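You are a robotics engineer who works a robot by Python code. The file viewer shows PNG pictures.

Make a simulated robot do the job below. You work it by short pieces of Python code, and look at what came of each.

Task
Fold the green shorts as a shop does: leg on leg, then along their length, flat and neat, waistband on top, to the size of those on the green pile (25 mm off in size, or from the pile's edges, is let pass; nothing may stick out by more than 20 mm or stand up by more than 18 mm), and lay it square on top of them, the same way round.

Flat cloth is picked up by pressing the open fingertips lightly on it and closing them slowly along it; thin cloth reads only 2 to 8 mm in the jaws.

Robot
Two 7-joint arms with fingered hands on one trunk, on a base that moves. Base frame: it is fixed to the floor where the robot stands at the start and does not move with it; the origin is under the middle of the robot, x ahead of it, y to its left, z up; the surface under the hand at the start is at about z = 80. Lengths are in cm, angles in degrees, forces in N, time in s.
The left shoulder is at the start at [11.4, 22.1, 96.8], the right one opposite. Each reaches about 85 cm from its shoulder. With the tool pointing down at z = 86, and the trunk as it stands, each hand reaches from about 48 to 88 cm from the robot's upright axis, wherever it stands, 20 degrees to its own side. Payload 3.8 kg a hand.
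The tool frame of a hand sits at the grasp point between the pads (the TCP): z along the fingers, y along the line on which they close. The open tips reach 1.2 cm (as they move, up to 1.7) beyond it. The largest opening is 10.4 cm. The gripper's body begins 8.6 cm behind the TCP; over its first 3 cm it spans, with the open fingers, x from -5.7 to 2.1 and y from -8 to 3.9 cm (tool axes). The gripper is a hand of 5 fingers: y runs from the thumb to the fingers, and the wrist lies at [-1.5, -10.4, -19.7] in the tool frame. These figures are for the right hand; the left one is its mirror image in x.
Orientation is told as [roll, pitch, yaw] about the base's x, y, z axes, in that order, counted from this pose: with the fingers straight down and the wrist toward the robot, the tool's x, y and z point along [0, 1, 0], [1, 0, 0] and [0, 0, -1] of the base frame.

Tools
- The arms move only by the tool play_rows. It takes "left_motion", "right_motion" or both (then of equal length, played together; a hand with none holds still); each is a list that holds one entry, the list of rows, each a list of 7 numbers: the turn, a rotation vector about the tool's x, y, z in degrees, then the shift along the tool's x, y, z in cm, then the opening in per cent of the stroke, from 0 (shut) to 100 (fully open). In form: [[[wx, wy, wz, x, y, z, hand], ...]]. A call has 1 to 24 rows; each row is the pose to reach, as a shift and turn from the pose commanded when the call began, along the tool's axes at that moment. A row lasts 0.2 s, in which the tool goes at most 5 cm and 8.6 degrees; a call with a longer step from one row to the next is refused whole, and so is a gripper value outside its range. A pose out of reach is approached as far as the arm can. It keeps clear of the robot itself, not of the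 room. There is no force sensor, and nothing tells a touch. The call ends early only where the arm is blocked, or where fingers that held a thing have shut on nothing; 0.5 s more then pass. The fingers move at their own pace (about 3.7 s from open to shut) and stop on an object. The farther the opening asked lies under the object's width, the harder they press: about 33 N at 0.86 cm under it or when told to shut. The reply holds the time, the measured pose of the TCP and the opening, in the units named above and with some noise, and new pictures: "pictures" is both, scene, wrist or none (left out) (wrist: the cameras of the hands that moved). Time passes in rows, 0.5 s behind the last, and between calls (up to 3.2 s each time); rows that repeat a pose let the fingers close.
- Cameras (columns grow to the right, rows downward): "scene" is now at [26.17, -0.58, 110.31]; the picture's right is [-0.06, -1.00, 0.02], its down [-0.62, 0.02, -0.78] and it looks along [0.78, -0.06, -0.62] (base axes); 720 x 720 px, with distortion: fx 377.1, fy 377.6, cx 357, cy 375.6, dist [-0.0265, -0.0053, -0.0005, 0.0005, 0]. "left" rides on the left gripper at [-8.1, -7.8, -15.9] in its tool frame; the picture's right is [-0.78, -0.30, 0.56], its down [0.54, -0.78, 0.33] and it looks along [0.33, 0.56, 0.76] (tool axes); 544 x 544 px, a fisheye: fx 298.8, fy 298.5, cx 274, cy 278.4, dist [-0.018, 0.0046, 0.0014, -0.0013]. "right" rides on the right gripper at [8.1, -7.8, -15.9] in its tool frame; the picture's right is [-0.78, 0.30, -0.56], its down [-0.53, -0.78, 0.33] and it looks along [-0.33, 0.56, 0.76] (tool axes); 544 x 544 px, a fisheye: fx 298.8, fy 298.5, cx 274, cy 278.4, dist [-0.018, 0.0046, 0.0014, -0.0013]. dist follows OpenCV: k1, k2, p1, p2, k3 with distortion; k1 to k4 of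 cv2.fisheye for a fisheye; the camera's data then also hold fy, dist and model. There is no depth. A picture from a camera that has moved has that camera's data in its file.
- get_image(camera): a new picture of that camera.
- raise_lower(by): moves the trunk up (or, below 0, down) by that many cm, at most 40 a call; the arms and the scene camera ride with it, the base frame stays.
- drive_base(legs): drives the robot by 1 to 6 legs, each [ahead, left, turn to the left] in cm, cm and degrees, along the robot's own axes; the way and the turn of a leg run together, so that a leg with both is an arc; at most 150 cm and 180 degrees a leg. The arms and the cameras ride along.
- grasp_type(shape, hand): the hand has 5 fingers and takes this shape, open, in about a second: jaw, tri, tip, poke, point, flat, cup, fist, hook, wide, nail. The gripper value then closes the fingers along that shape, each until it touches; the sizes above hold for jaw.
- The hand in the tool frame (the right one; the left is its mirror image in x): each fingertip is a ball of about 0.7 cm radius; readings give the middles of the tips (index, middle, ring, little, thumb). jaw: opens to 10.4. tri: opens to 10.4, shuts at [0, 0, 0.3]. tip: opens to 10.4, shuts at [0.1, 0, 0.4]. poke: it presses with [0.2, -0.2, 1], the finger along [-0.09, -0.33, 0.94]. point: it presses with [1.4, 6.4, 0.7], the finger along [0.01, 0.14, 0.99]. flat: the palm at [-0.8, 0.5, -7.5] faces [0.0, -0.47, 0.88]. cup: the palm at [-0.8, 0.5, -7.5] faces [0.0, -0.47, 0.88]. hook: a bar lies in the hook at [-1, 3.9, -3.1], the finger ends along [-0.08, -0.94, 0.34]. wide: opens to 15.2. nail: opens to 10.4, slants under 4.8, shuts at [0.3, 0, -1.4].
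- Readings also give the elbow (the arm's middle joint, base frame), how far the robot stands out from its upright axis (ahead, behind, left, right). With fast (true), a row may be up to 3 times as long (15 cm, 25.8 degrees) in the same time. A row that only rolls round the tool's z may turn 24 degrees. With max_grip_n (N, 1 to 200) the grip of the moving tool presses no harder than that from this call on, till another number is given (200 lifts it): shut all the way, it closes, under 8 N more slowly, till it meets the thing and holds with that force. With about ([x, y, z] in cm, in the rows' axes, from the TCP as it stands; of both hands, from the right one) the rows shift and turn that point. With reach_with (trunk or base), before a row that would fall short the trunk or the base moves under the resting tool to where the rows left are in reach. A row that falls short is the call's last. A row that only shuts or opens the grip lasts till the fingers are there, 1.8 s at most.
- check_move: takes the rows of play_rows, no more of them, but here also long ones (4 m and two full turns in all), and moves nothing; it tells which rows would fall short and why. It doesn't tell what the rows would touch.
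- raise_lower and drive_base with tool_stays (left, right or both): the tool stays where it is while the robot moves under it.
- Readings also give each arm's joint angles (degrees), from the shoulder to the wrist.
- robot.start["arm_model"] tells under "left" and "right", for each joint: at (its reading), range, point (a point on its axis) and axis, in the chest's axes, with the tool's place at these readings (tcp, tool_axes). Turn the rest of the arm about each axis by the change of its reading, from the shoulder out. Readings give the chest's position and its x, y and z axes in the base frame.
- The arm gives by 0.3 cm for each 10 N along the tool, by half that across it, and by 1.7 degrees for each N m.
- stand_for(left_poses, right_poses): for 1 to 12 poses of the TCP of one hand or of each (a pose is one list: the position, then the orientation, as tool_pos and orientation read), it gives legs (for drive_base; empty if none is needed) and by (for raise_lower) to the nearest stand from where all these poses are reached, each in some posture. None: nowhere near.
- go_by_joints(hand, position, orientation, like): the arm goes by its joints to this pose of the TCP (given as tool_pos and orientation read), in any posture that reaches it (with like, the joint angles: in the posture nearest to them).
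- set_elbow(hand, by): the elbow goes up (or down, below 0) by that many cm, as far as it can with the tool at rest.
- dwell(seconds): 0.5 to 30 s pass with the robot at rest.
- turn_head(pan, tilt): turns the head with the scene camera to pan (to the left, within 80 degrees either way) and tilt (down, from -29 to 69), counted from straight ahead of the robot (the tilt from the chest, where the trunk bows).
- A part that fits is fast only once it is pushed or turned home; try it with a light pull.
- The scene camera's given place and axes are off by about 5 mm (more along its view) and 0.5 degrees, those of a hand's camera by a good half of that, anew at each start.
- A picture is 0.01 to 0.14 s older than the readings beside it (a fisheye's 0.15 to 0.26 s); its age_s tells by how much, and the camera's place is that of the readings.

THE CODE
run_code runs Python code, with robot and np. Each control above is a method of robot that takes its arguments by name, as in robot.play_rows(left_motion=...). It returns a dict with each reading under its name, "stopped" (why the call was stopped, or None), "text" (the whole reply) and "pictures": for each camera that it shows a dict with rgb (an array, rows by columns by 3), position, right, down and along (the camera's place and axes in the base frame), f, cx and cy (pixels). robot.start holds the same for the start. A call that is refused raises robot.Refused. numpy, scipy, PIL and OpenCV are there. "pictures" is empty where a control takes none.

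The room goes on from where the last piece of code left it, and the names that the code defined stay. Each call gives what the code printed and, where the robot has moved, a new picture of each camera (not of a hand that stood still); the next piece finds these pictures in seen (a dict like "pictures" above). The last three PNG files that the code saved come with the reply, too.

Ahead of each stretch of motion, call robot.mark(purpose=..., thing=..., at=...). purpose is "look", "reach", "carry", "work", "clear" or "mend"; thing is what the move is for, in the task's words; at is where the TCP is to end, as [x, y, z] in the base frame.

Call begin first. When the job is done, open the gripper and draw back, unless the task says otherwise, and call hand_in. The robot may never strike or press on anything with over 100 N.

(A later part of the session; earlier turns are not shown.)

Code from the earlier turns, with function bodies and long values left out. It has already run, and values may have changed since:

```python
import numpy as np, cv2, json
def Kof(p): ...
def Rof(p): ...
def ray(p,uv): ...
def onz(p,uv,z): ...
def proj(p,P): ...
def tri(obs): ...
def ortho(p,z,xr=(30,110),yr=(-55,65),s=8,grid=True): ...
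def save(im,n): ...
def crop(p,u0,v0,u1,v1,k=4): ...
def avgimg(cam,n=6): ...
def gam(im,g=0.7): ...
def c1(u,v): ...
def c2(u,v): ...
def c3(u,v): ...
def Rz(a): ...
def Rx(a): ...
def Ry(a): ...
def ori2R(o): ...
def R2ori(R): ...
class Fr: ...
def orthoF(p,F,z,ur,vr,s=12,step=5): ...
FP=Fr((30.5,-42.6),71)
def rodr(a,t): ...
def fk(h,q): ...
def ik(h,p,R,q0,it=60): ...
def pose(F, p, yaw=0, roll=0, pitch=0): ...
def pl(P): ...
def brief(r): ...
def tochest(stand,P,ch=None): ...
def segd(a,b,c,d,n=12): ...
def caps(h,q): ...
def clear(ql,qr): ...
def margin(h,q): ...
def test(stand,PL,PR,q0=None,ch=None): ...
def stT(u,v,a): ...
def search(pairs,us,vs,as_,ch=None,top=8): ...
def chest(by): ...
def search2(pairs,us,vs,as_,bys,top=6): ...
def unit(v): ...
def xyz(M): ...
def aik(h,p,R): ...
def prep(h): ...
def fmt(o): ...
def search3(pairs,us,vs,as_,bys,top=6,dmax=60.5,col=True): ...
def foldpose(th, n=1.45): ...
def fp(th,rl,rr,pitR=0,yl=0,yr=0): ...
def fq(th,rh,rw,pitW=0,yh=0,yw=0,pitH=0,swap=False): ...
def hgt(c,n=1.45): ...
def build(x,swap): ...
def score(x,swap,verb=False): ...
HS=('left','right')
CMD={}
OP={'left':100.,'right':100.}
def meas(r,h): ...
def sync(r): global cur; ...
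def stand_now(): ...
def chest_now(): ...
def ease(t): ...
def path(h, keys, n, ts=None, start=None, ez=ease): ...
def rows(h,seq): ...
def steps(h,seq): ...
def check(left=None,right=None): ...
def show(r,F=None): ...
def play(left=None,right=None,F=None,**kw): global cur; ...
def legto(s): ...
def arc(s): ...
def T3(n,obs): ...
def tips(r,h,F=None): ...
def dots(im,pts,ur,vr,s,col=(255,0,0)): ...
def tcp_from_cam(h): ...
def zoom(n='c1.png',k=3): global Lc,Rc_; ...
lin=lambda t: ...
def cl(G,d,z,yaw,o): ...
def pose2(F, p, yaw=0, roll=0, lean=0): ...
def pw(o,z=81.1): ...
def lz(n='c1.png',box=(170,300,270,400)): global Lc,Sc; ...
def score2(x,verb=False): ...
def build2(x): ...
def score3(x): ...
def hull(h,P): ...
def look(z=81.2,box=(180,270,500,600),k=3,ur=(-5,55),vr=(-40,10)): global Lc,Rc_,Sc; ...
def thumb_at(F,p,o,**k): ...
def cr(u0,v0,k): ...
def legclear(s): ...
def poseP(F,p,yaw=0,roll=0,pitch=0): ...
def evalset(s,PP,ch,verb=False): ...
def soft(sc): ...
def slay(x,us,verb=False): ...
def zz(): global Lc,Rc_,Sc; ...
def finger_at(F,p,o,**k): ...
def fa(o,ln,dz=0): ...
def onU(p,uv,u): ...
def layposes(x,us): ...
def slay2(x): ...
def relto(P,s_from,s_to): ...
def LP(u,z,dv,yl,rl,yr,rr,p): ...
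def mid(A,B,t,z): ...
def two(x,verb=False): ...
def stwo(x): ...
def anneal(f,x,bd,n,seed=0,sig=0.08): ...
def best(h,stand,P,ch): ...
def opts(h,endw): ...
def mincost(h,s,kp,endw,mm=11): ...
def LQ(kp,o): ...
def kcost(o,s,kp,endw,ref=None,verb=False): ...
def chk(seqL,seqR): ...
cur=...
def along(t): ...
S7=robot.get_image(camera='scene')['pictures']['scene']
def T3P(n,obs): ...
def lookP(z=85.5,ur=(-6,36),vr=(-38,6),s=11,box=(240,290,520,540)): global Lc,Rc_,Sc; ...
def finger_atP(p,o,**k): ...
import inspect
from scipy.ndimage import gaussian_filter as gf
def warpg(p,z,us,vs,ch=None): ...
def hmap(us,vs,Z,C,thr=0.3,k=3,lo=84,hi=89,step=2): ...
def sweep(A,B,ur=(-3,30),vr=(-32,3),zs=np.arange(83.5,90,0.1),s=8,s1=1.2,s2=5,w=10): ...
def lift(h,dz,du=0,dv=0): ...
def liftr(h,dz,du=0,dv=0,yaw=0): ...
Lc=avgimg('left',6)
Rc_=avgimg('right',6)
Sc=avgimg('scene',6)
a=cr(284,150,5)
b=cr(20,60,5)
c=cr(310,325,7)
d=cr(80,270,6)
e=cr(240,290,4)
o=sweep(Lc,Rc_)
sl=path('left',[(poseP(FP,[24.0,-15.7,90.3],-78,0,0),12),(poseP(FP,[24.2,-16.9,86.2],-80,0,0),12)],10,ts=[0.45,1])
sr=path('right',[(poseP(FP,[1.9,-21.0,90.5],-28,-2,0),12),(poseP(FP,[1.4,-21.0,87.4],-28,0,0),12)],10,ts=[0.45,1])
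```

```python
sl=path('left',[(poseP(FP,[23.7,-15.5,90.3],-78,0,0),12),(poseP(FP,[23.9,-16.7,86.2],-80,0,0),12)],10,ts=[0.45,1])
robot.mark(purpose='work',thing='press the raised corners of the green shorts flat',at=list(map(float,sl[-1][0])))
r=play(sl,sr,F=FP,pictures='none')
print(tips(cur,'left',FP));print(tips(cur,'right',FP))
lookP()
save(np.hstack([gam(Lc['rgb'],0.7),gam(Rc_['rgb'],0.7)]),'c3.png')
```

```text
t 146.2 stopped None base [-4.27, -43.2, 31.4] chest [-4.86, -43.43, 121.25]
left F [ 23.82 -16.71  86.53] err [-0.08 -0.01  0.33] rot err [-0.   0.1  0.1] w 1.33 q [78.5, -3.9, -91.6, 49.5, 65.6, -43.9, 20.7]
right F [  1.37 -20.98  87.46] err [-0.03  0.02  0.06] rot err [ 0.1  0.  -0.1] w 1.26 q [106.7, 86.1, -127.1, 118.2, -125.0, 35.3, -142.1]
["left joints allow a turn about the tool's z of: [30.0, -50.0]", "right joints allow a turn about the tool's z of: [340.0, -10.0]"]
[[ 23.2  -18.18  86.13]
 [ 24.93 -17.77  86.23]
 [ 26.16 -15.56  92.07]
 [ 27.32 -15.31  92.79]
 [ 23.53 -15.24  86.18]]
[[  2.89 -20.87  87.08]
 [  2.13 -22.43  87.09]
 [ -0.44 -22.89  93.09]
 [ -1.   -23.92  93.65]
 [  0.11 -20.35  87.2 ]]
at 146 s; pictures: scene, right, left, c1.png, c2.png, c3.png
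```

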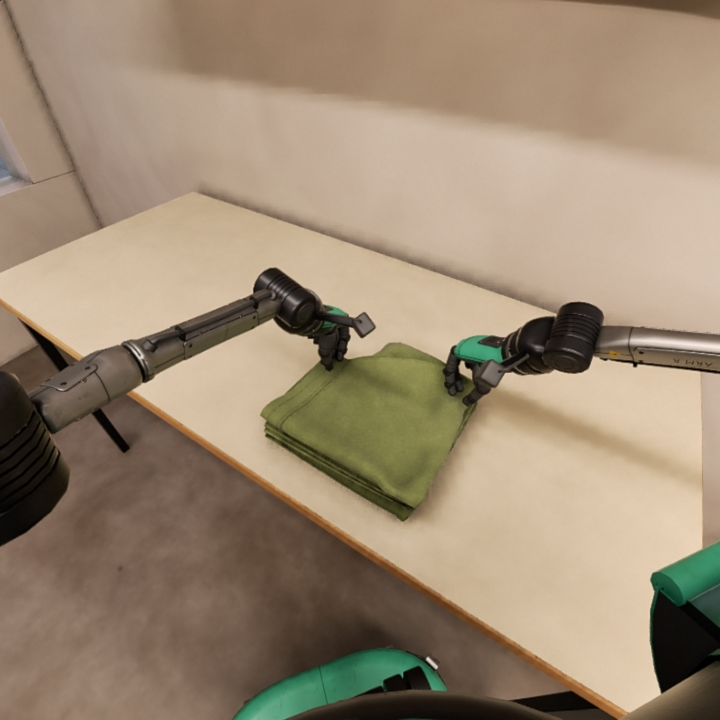

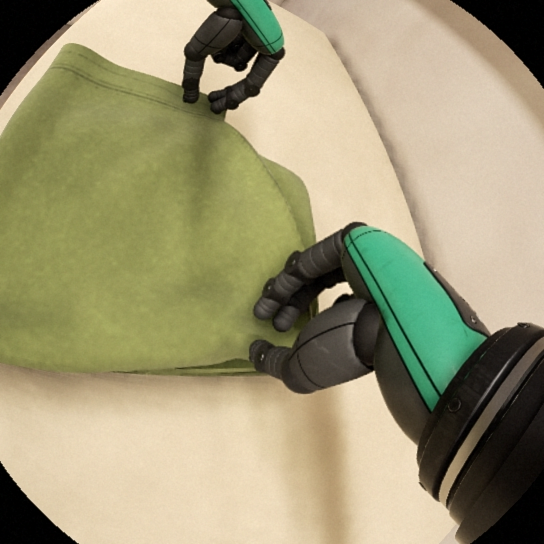

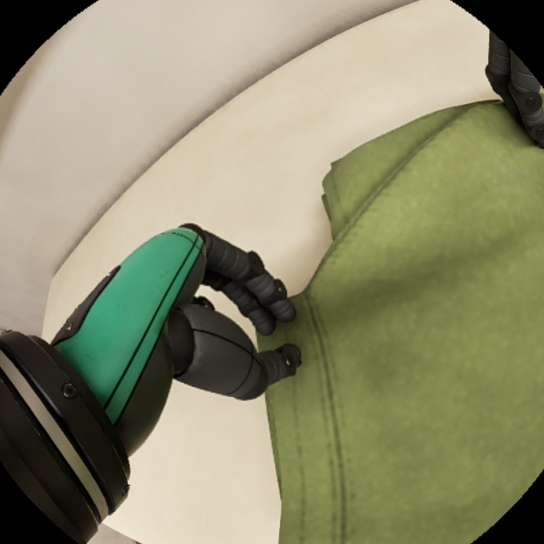

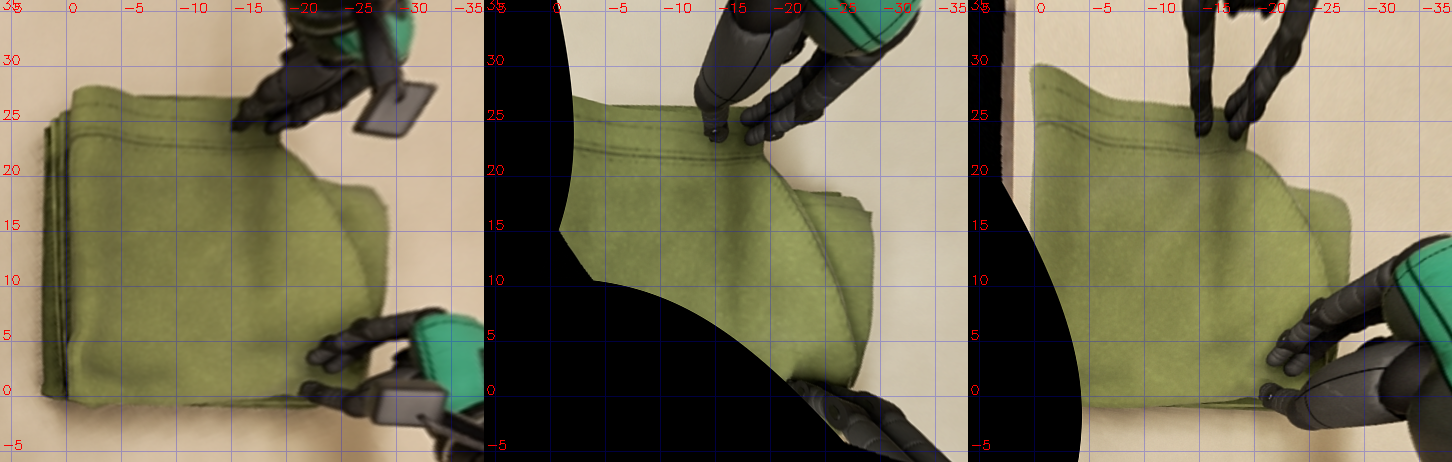

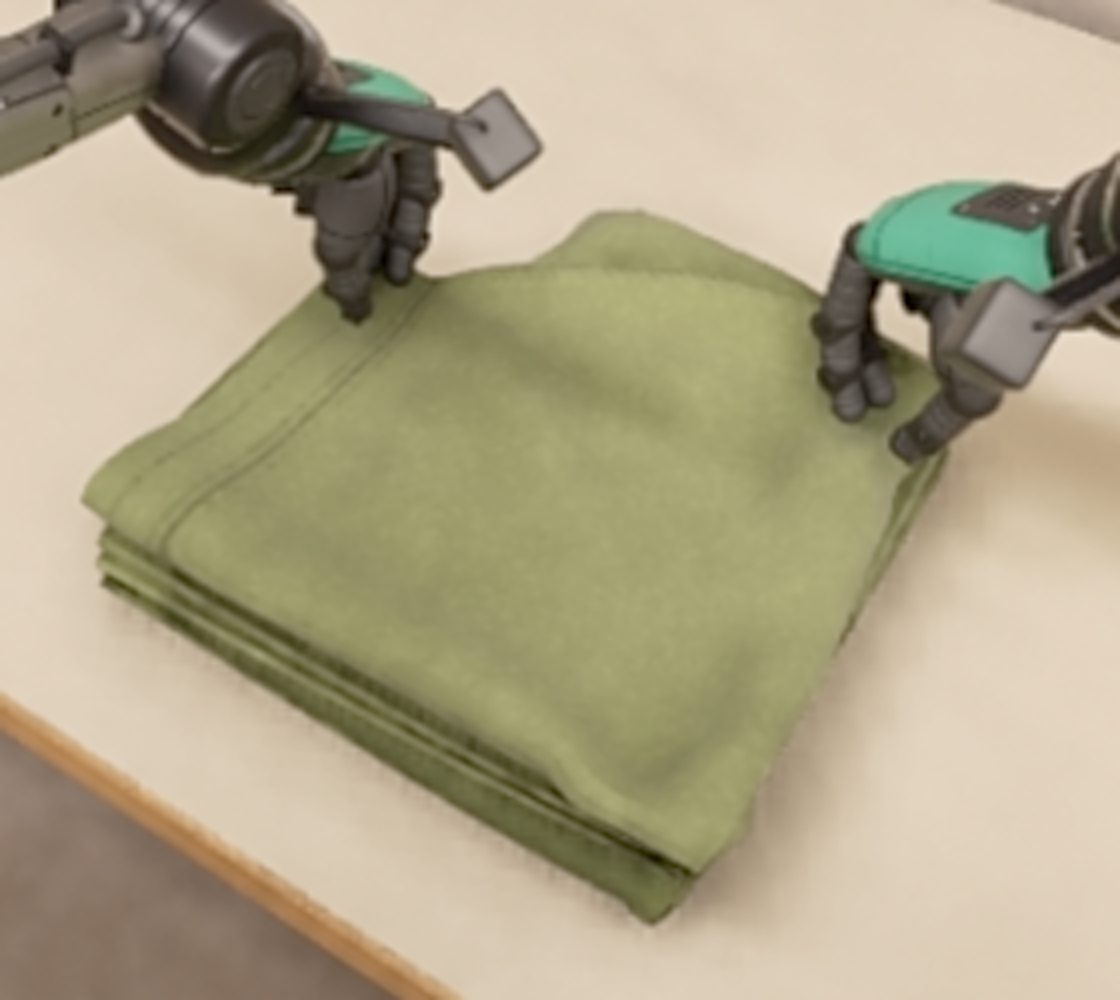

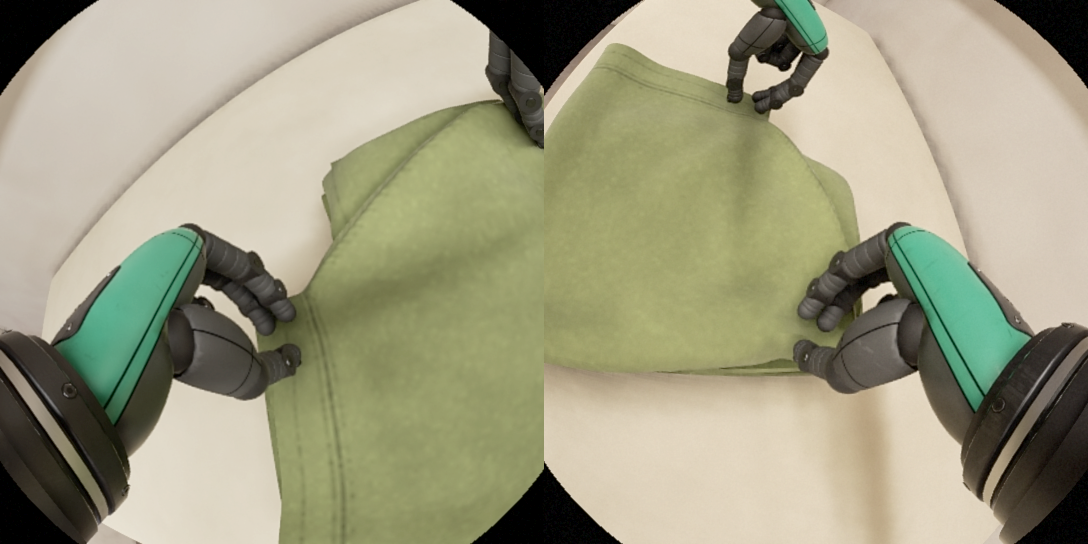

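```python
sl=path('left',[(poseP(FP,[23.9,-16.9,85.85],-80,0,0),12)],4,ez=lin);sl+=sl[-1:]*1
sr=path('right',[(poseP(FP,[1.3,-21.0,86.5],-28,0,0),12)],4,ez=lin);sr+=sr[-1:]*1
r=play(sl,sr,F=FP,pictures='none')
print(tips(cur,'left',FP));print(tips(cur,'right',FP))
lookP()
save(np.hstack([gam(Lc['rgb'],0.7),gam(Rc_['rgb'],0.7)]),'c3.png')
```

```text
t 147.4 stopped None base [-4.27, -43.2, 31.4] chest [-5.0, -43.45, 121.26]
left F [ 23.82 -16.85  86.54] err [-0.08  0.05  0.69] rot err [-0.2 -0.  -0. ] w 1.04 q [78.4, -4.7, -91.4, 48.3, 65.7, -43.7, 20.1]
right F [  1.28 -20.92  86.78] err [-0.02  0.08  0.28] rot err [ 0.  -0.1 -0.1] w 1.33 q [105.6, 85.6, -127.3, 117.6, -126.5, 34.0, -140.8]
["left joints allow a turn about the tool's z of: [20.0, -50.0]", "right joints allow a turn about the tool's z of: [340.0, -10.0]"]
[[ 23.21 -18.32  86.14]
 [ 24.76 -18.02  86.14]
 [ 26.16 -15.69  92.08]
 [ 27.31 -15.44  92.81]
 [ 23.54 -15.39  86.18]]
[[ 2.860e+00 -2.072e+01  8.644e+01]
 [ 1.990e+00 -2.232e+01  8.641e+01]
 [-5.500e-01 -2.283e+01  9.240e+01]
 [-1.120e+00 -2.386e+01  9.297e+01]
 [ 1.000e-02 -2.030e+01  8.652e+01]]
at 148 s; pictures: scene, right, c1.png, c2.png, c3.png
```

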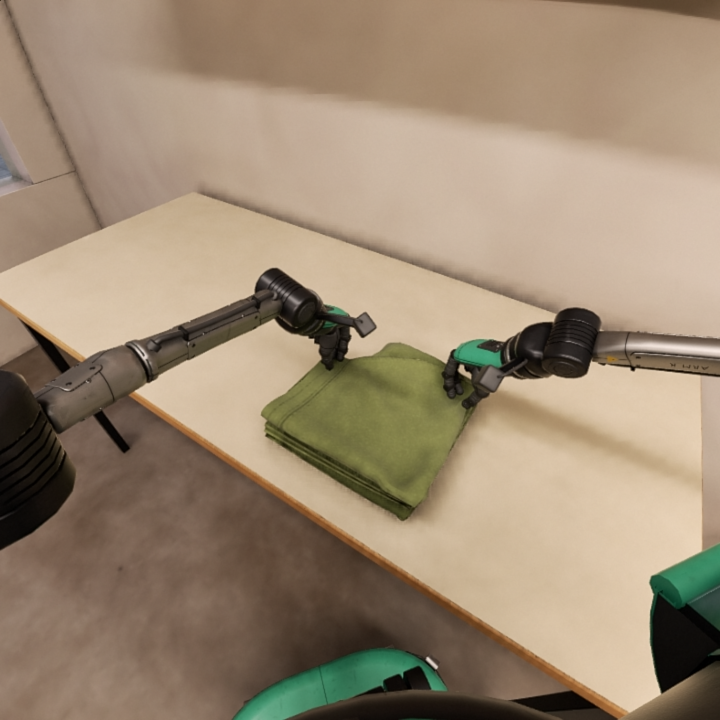

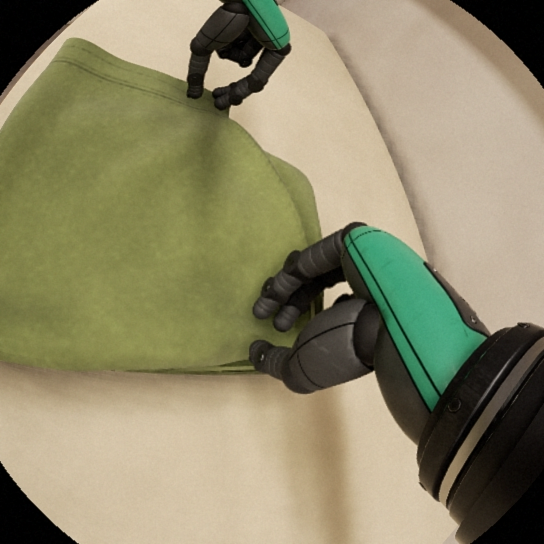

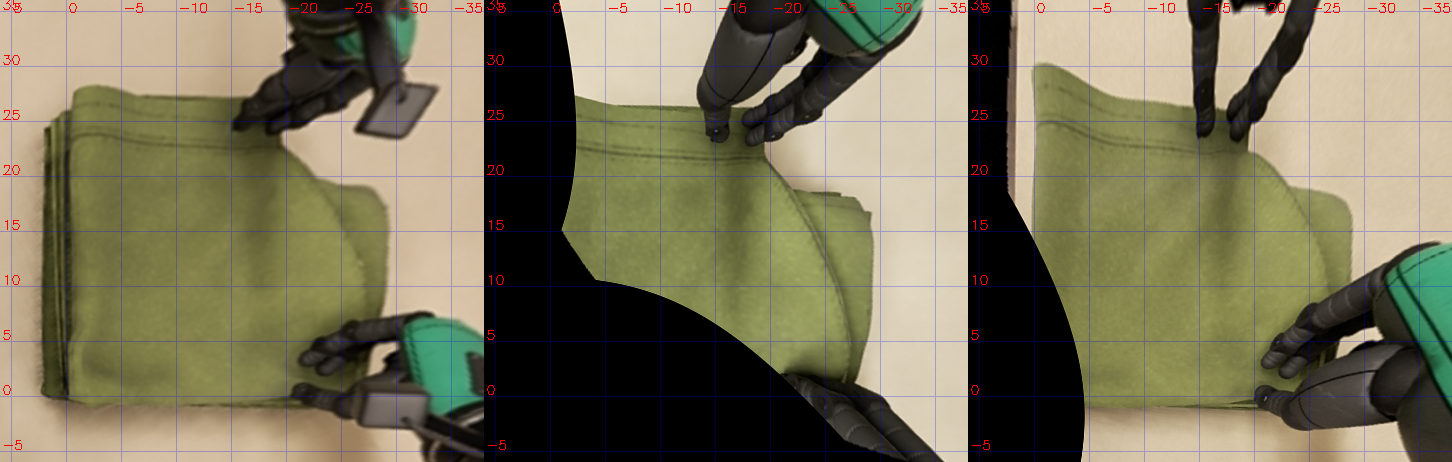

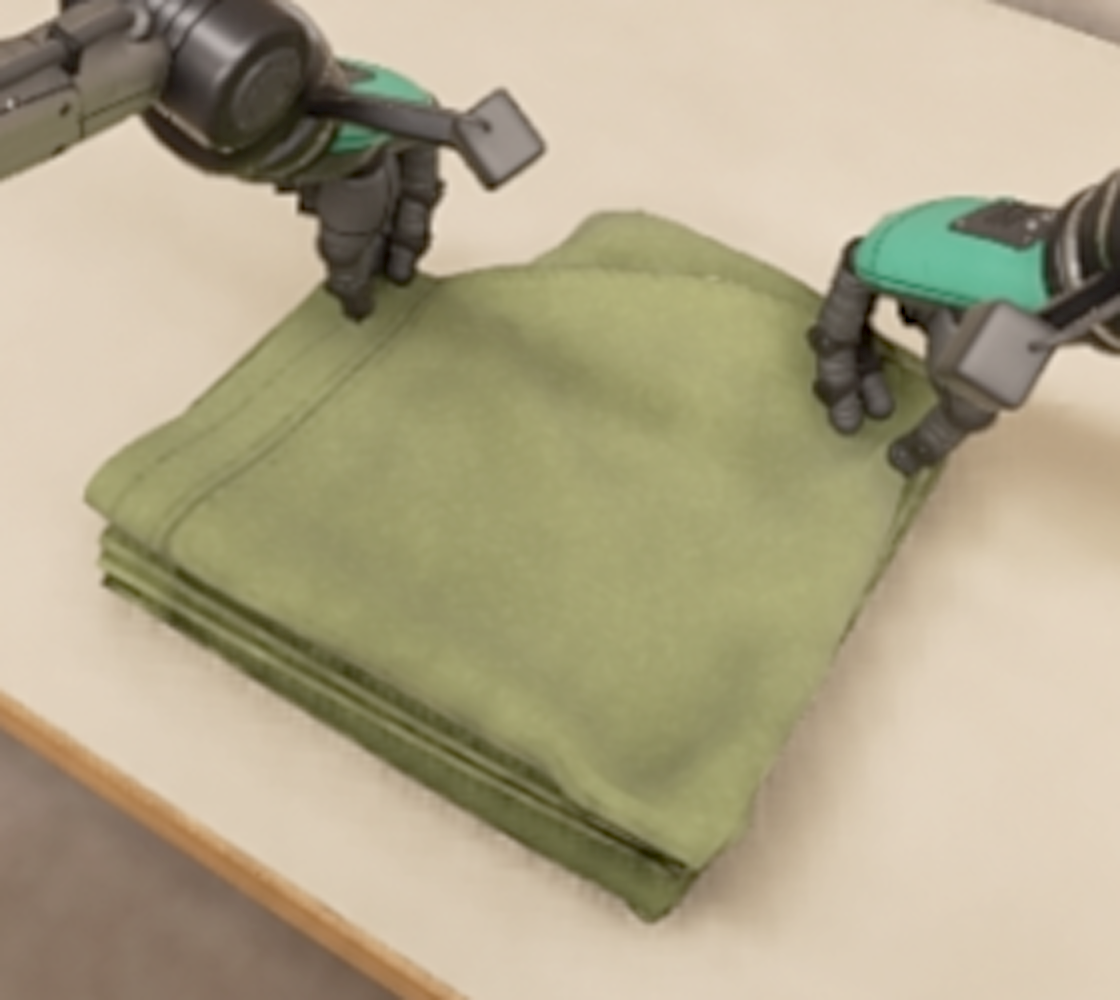

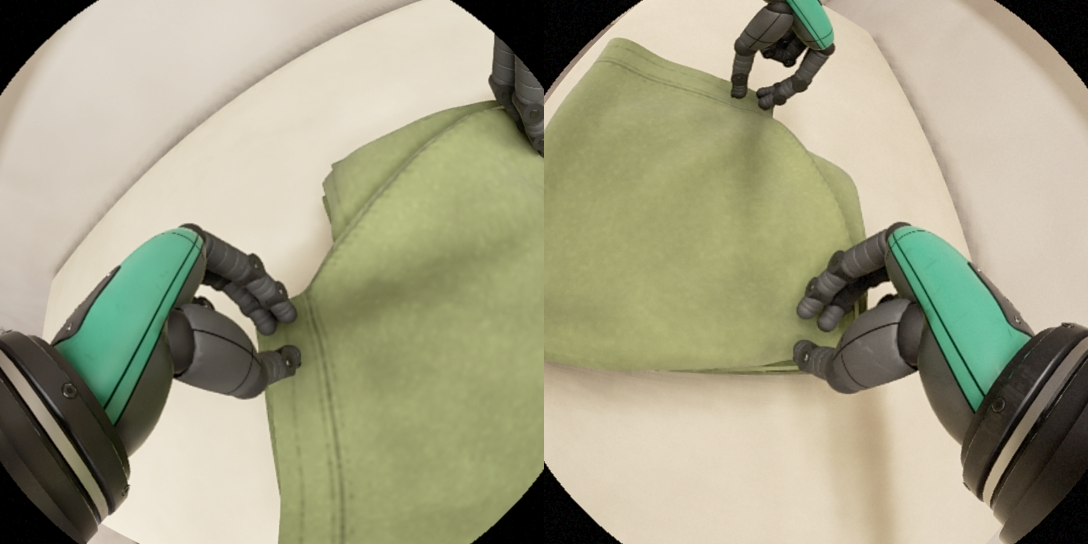

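```python
print(cur['time'],{h:FP.l(CMD[h][0]).round(2) for h in HS},OP)
sl=path('left',[(poseP(FP,[23.9,-16.7,89.0],-80,0,0),12),(poseP(FP,[24.0,-11,92.5],-79,0,0),12),(poseP(FP,[24.2,-2.2,91.5],-78,0,0),12)],12,ts=[0.3,0.62,1])
sr=path('right',[(poseP(FP,[1.4,-21.0,89.3],-29,0,0),12),(poseP(FP,[4.5,-21.3,92.5],-30,0,0),12),(poseP(FP,[8.5,-22.0,92.0],-30,0,0),12)],12,ts=[0.35,0.7,1])
check(sl,sr)
```

```text
147.4 {'left': array([ 23.9 , -16.9 ,  85.85]), 'right': array([  1.3, -21. ,  86.5])} {'left': 12.0, 'right': 12.0}
steps {'left': (np.float64(2.6), 0.4), 'right': (np.float64(1.7), 0.4)}
every row is in reach
left fingertips at the last pose, as now bent (base frame): [[41.6, -21.6, 91.1], [41.8, -19.9, 91.1], [40.0, -17.9, 97.0], [40.1, -16.7, 97.7], [39.0, -20.3, 91.2]]
right fingertips at the last pose, as now bent (base frame): [[54.4, -40.3, 91.6], [55.6, -41.6, 91.7], [55.1, -44.1, 97.6], [55.9, -45.1, 98.2], [53.0, -42.7, 91.7]]
model m/d/e 17/10/16 17/10/16 18/10/16 19/10/17 21/9/17 24/9/18 24/8/19 26/8/20 27/9/21 28/9/21 28/10/21 29/11/21
at 148 s; pictures: scene
```

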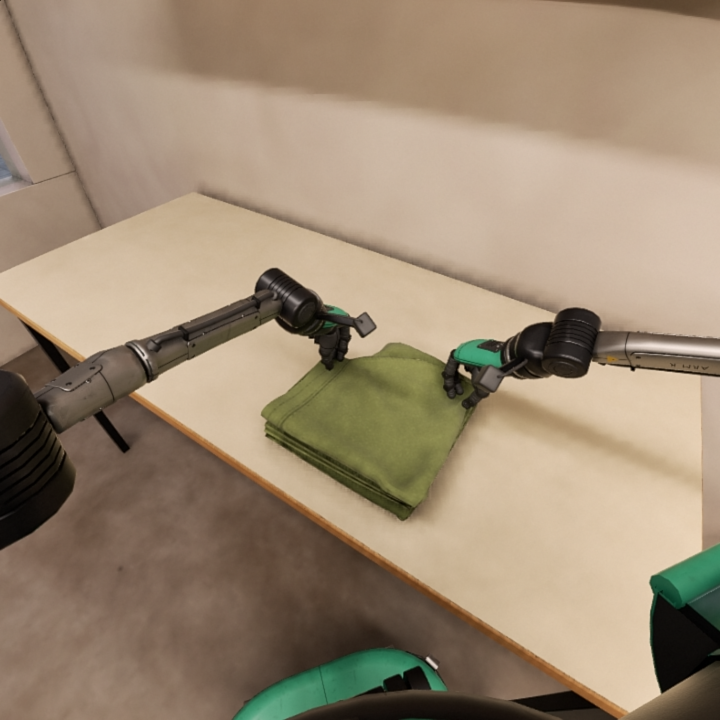

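```python
sl=path('left',[(poseP(FP,[23.9,-16.7,89.0],-80,0,0),12),(poseP(FP,[24.0,-14.5,92.0],-79,0,0),12)],7,ts=[0.55,1])
sr=path('right',[(poseP(FP,[1.4,-21.0,89.3],-29,0,0),12),(poseP(FP,[3.2,-21.3,92.3],-30,0,0),12)],7,ts=[0.55,1])
robot.mark(purpose='clear',thing='green shorts',at=list(map(float,sl[-1][0])))
r=play(sl,sr,F=FP,pictures='none')
lookP()
save(np.hstack([gam(Lc['rgb'],0.7),gam(Rc_['rgb'],0.7)]),'c3.png')
```

```text
t 149.9 stopped None base [-4.27, -43.2, 31.4] chest [-4.77, -43.43, 121.26]
left F [ 23.99 -14.51  91.99] err [-0.01 -0.01 -0.01] rot err [ 0.  -0.1  0.1] w 1.26 q [84.1, 4.3, -90.9, 64.9, 64.3, -50.4, 28.7]
right F [  3.15 -21.31  92.28] err [-0.05 -0.01 -0.02] rot err [ 0.1 -0.2  0.2] w 1.37 q [109.5, 85.8, -121.3, 120.0, -119.1, 43.0, -143.2]
["left joints allow a turn about the tool's z of: [50.0, -70.0]", "right joints allow a turn about the tool's z of: [330.0, -10.0]"]
at 150 s; pictures: scene, right, left, c1.png, c2.png, c3.png
```

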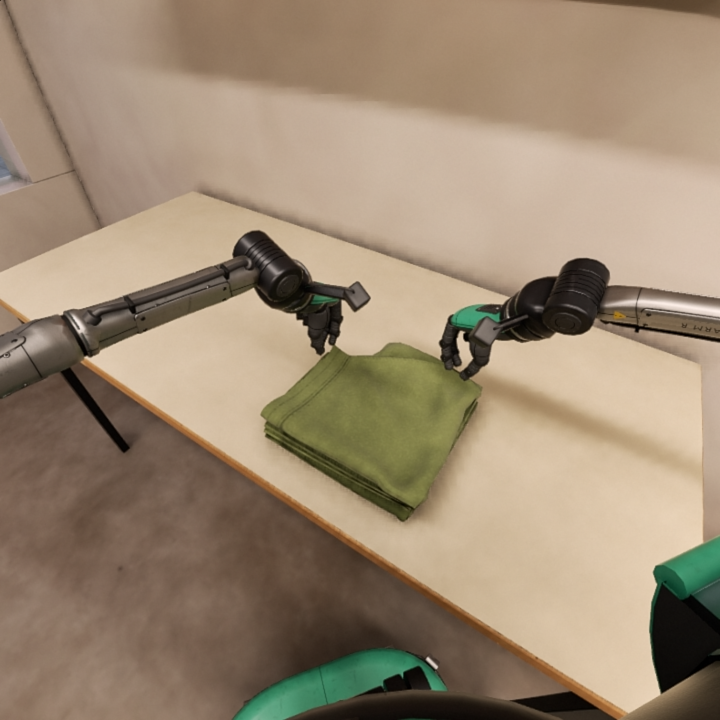

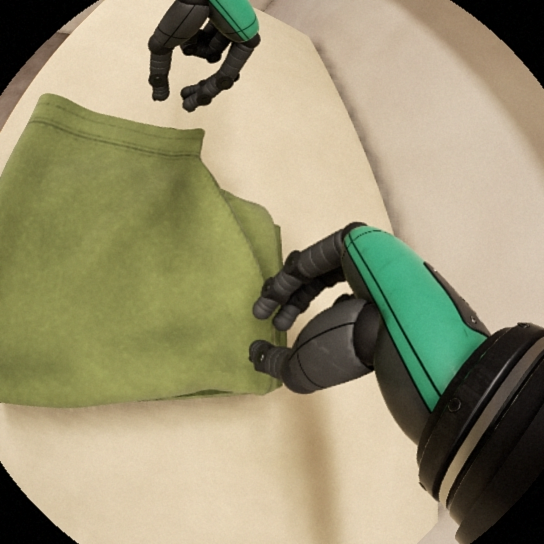

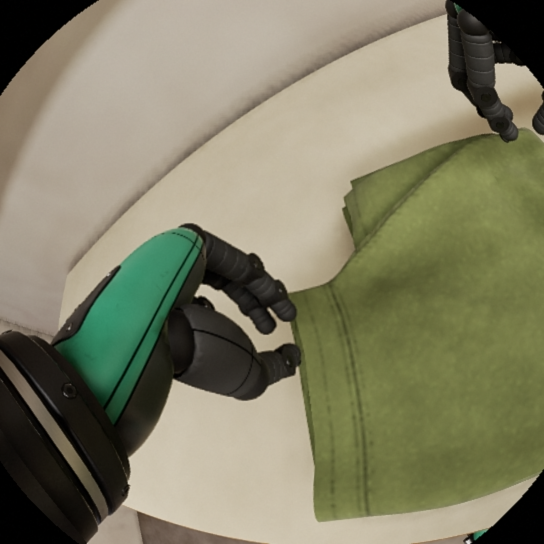

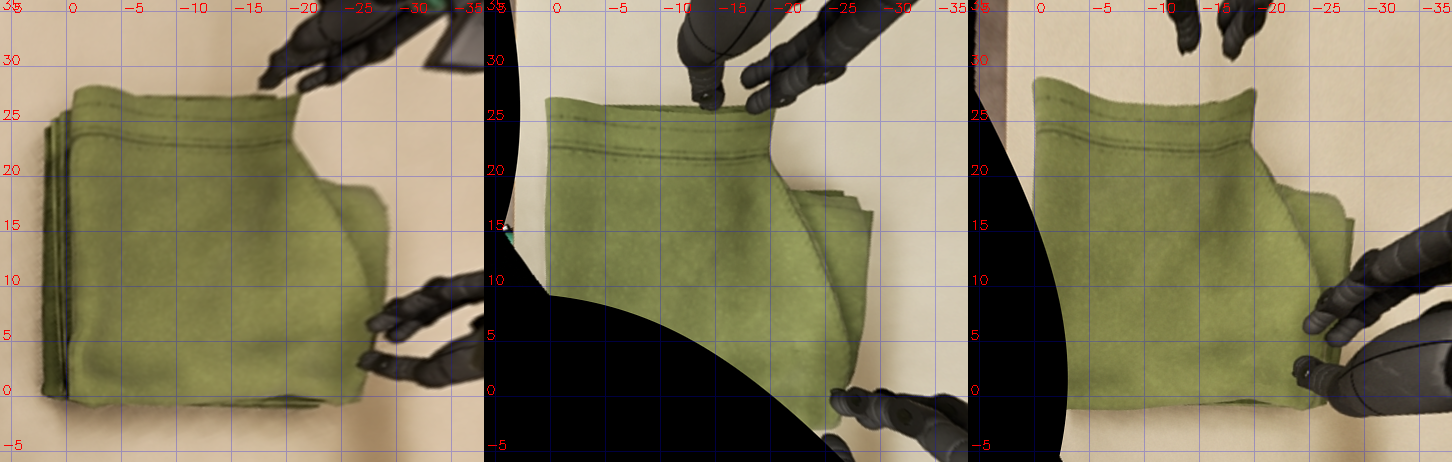

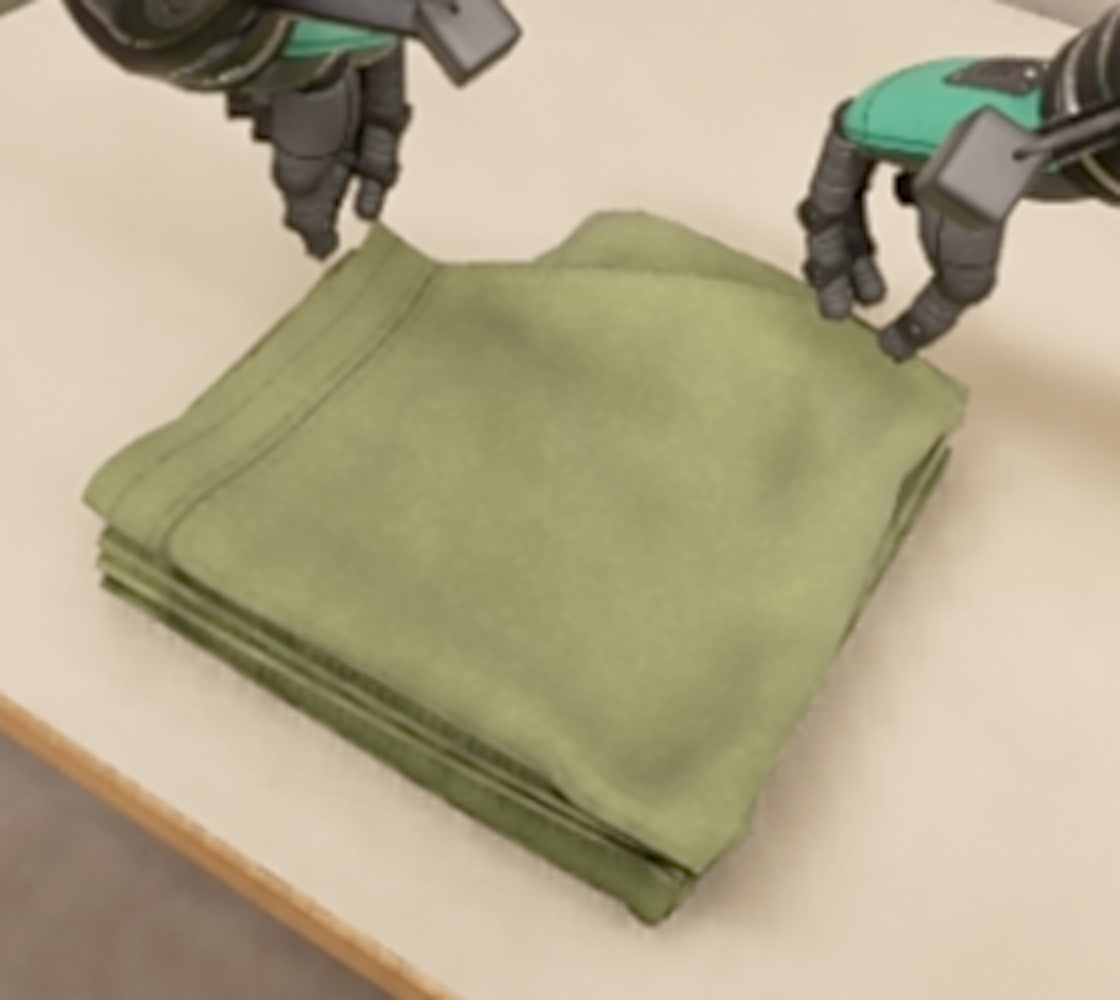

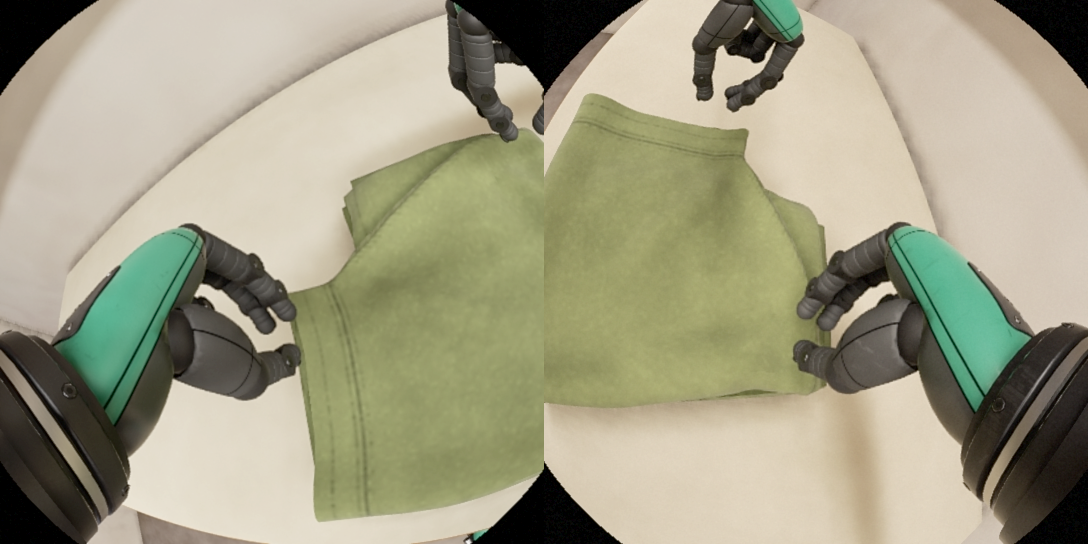

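```python
Lc=avgimg('left',6);Rc_=avgimg('right',6);Sc=avgimg('scene',6)
save(gam(crop(Lc,270,110,544,330,5),0.65),'c1.png')
save(gam(crop(Rc_,20,80,290,280,5),0.65),'c2.png')
save(gam(crop(Sc,310,325,490,425,7),0.65),'c3.png')
```

```text
at 150 s; pictures: c1.png, c2.png, c3.png
```

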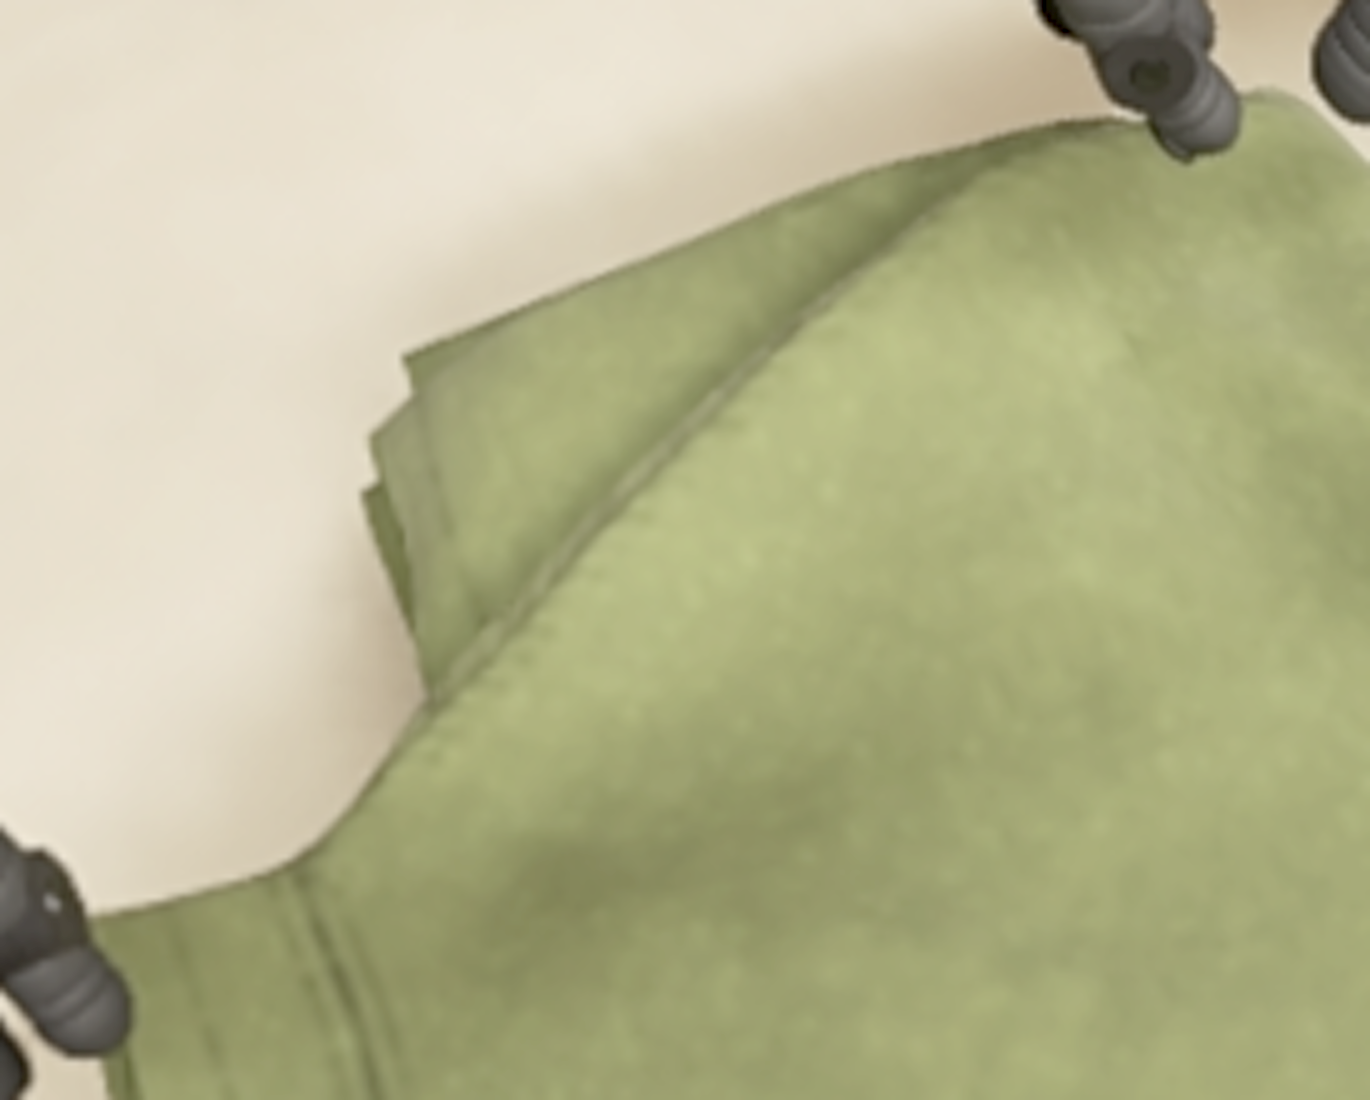

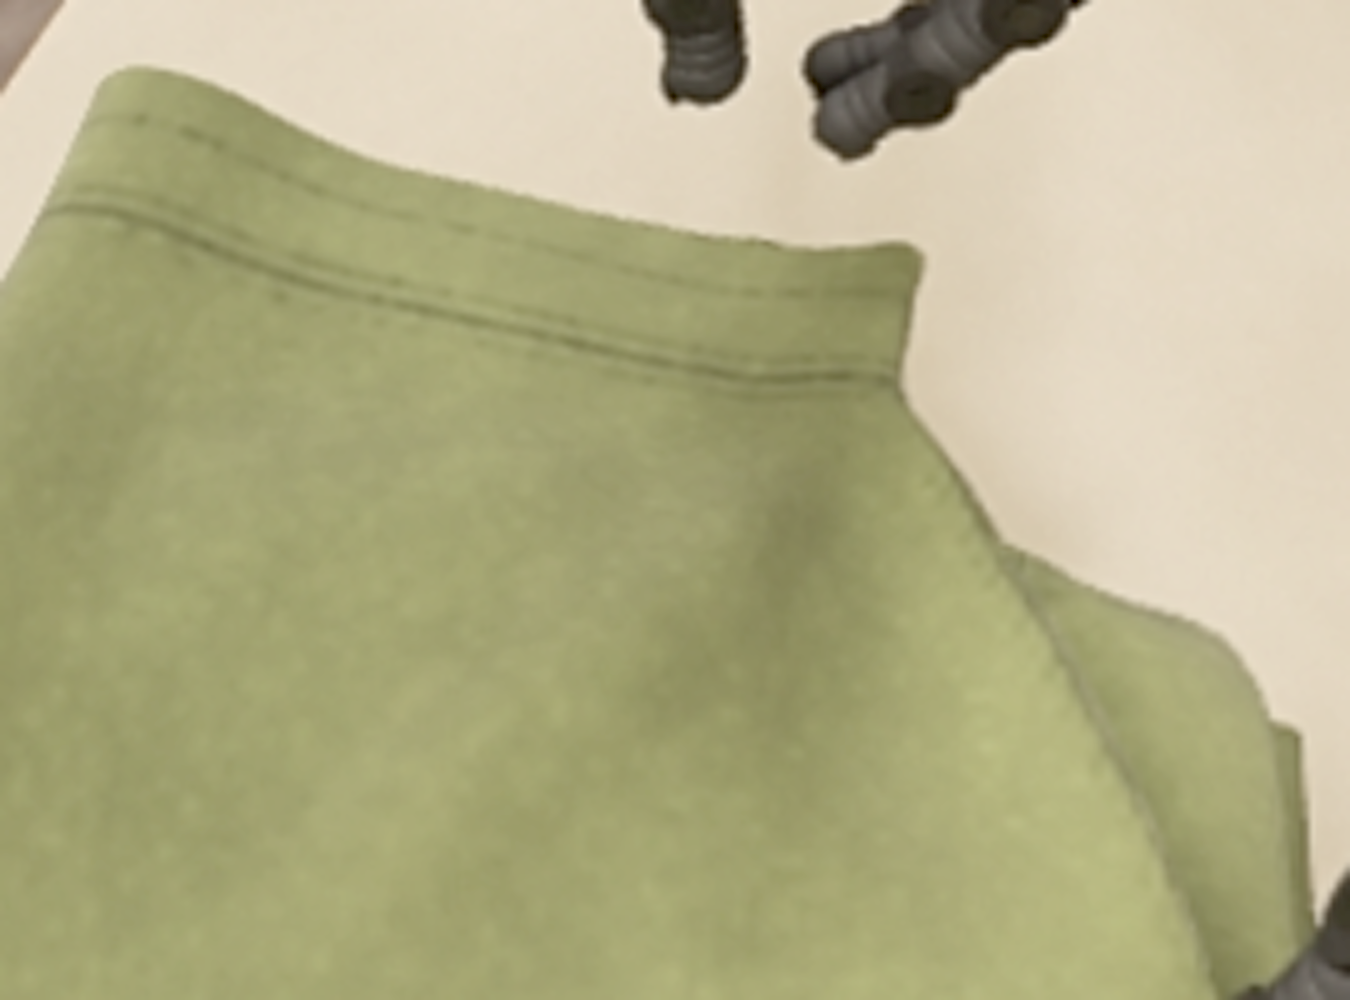

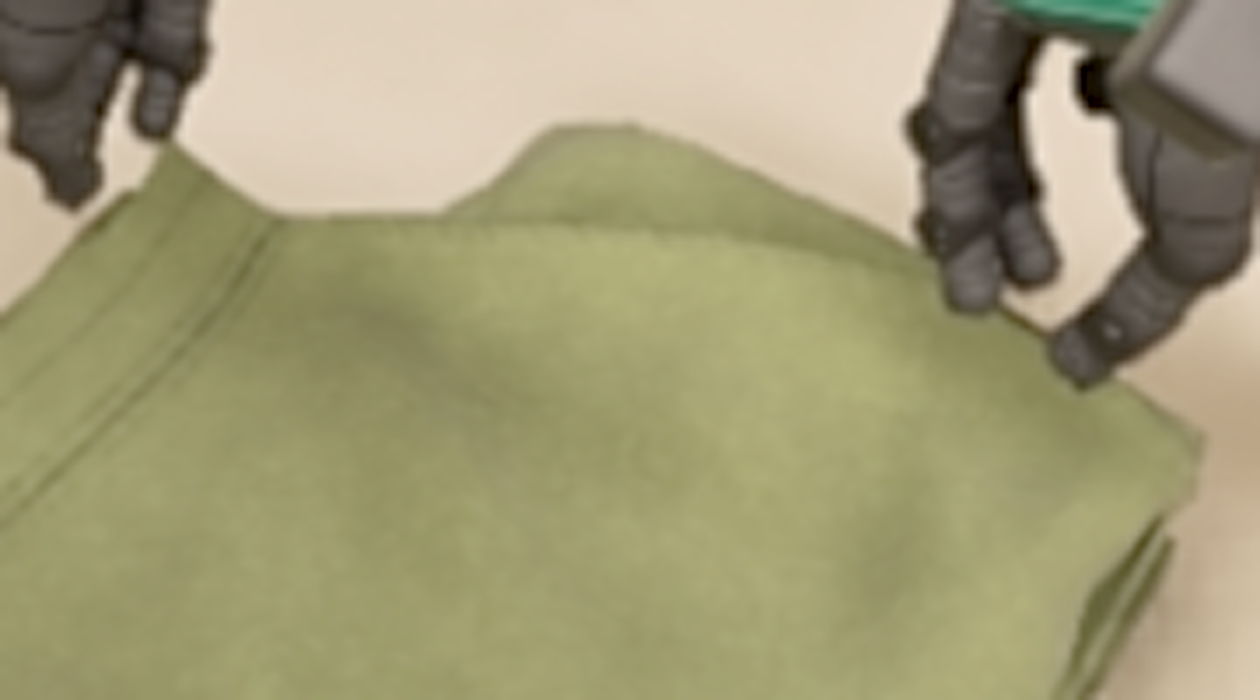

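```python
def feat(p,z,us,vs,s1,s2):
    im=np.clip(warpg(p,z,us,vs),0,255);g=np.log(im.sum(2)+30)
    green=((im[...,1]-im[...,2])/(im.sum(2)+20)>0.085)&(im[...,1]>im[...,0])
    m=cv2.erode(green.astype(np.uint8),np.ones((3,3),np.uint8)).astype(np.float32)
    lo=gf(g*m,s2)/(gf(m,s2)+1e-4);hi=gf(g*m,s1)/(gf(m,s1)+1e-4)
    h=(hi-lo)*m;h=h/np.sqrt(gf(h*h,s2)/(gf(m,s2)+1e-3)+2e-6)
    return h.astype(np.float32),m
def sweep2(A,B,ur=(-3,30),vr=(-32,3),zs=np.arange(84,90,0.1),s=10,s1=1.0,s2=4,w=9,sh=(-6,-4,-2,0,2,4,6)):
    us=np.arange(ur[1],ur[0],-1/s);vs=np.arange(vr[1],vr[0],-1/s)
    FA=[feat(A,z,us,vs,s1,s2) for z in zs];FB=[feat(B,z,us,vs,s1,s2) for z in zs]
    d=(FP.l(np.array(A['position']))-FP.l(np.array(B['position'])))[:2];d/=np.linalg.norm(d);n=np.array([-d[1],d[0]])
    res=[]
    for k in sh:
        M=np.float32([[1,0,k*n[1]],[0,1,k*n[0]]]);out=[]
        for (a,ma),(b,mb) in zip(FA,FB):
            b=cv2.warpAffine(b,M,b.shape[::-1]);mm=ma*cv2.warpAffine(mb,M,b.shape[::-1])
            G=lambda x:cv2.GaussianBlur(x,(0,0),w)
            out.append(G(a*b*mm)/np.sqrt((G(a*a*mm)+0.03)*(G(b*b*mm)+0.03)))
        out=np.array(out);res.append((out.max(0),zs[out.argmax(0)]))
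    C=np.array([r[0] for r in res]);Z=np.array([r[1] for r in res])
    sc=np.array([gf(c,30) for c in C]);k=sc.argmax(0)
    print('shift scores',C.reshape(len(sh),-1).mean(1).round(3))
    return us,vs,np.take_along_axis(Z,k[None],0)[0],np.take_along_axis(C,k[None],0)[0]
o=sweep2(Lc,Rc_);save(hmap(*o,thr=0.35,k=3),'c1.png')
a=cr(270,110,5);b=cr(20,80,5);c=cr(310,325,7)
T3P('waist far seam LR',[(Lc,a(300,868)),(Rc_,b(898,380))])
T3P('waist far tip',[(Rc_,b(920,250)),(Sc,c(172,143))])
T3P('pile leg corner LR',[(Lc,a(403,357)),(Rc_,b(1298,732))])
T3P('our leg corner LR',[(Lc,a(370,435)),(Rc_,b(1240,655))])
```

```text
shift scores [0.163 0.207 0.22  0.189 0.151 0.143 0.149]
waist far seam LR [ 21.28 -18.77  87.48] [0.05, 0.05]
waist far tip [ 26.13 -19.56  87.14] [0.18, 0.18]
pile leg corner LR [ 16.9  -30.09  84.45] [0.14, 0.14]
our leg corner LR [ 18.12 -28.09  85.13] [0.04, 0.04]
at 150 s; pictures: c1.png
```

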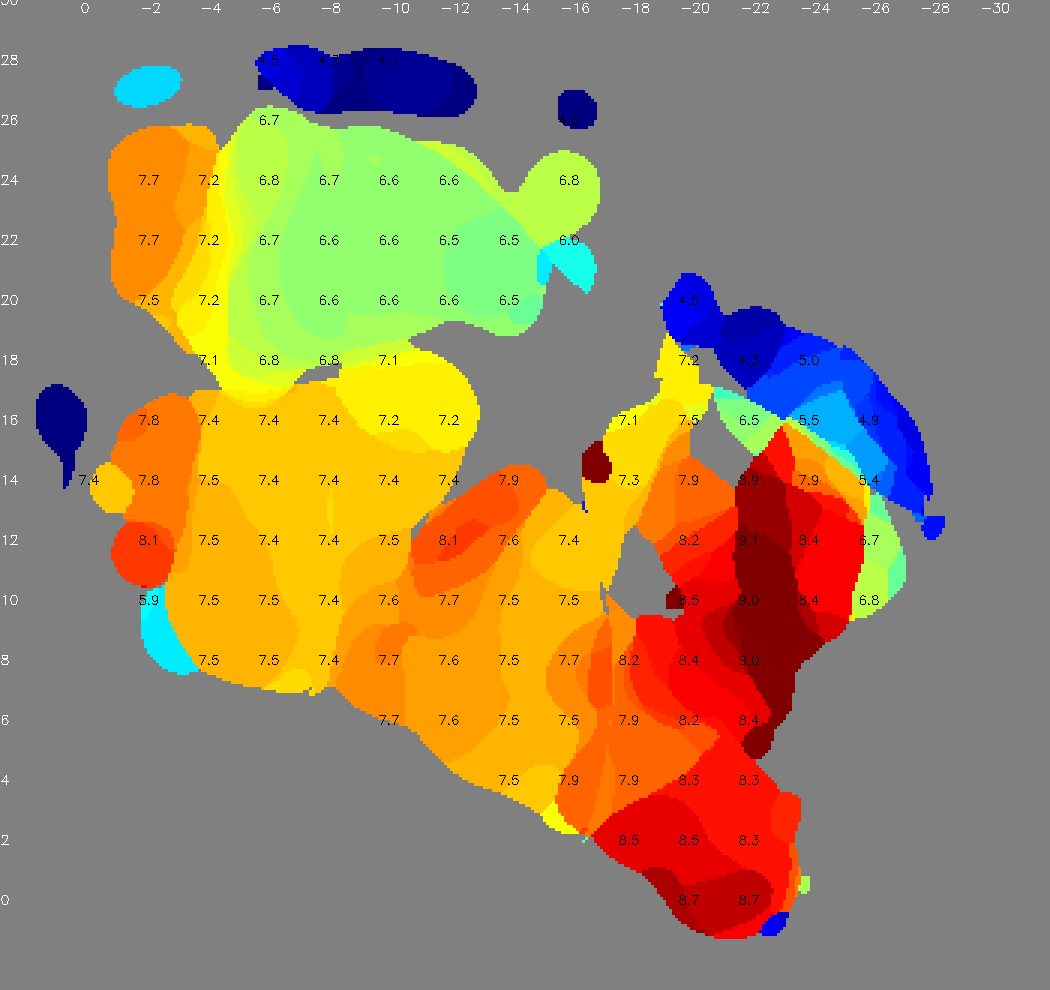

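```python
def ray_u(p,px,u):
    A=FP.l(np.array(p['position']));B=FP.l(onz(p,px,85.0)) if True else None
    B=np.array(B).ravel();t=(u-A[0])/(B[0]-A[0]);return (A+t*(B-A)).round(2)
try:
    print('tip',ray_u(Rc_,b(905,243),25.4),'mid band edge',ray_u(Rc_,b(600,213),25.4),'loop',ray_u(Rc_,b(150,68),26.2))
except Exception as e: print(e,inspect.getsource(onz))
sl=path('left',[(poseP(FP,[24.0,-7.5,92.3],-79,0,0),12),(poseP(FP,[24.0,-2.6,89.8],-80,0,0),10),(poseP(FP,[24.0,-2.2,86.2],-80,0,0),10)],14,ts=[0.35,0.65,1]);sl+=sl[-1:]*2
sr=path('right',[(poseP(FP,[7.0,-21.6,92.3],-22,0,0),22),(poseP(FP,[9.6,-21.8,90.0],-16,0,0),30),(poseP(FP,[9.8,-22.0,86.7],-16,0,0),30)],14,ts=[0.35,0.65,1]);sr+=sr[-1:]*2
check(sl,sr)
```

```text
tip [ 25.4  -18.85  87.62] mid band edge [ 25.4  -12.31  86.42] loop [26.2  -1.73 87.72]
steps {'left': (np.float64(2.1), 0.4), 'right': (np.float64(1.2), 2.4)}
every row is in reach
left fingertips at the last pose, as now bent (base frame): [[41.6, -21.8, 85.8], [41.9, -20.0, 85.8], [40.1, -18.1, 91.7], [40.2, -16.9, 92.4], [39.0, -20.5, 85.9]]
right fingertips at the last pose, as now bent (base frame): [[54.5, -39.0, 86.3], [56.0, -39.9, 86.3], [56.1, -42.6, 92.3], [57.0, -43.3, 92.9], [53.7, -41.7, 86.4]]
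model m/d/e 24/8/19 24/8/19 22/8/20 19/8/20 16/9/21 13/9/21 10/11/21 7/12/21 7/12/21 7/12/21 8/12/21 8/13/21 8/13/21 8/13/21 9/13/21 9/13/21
at 150 s; pictures: scene
```

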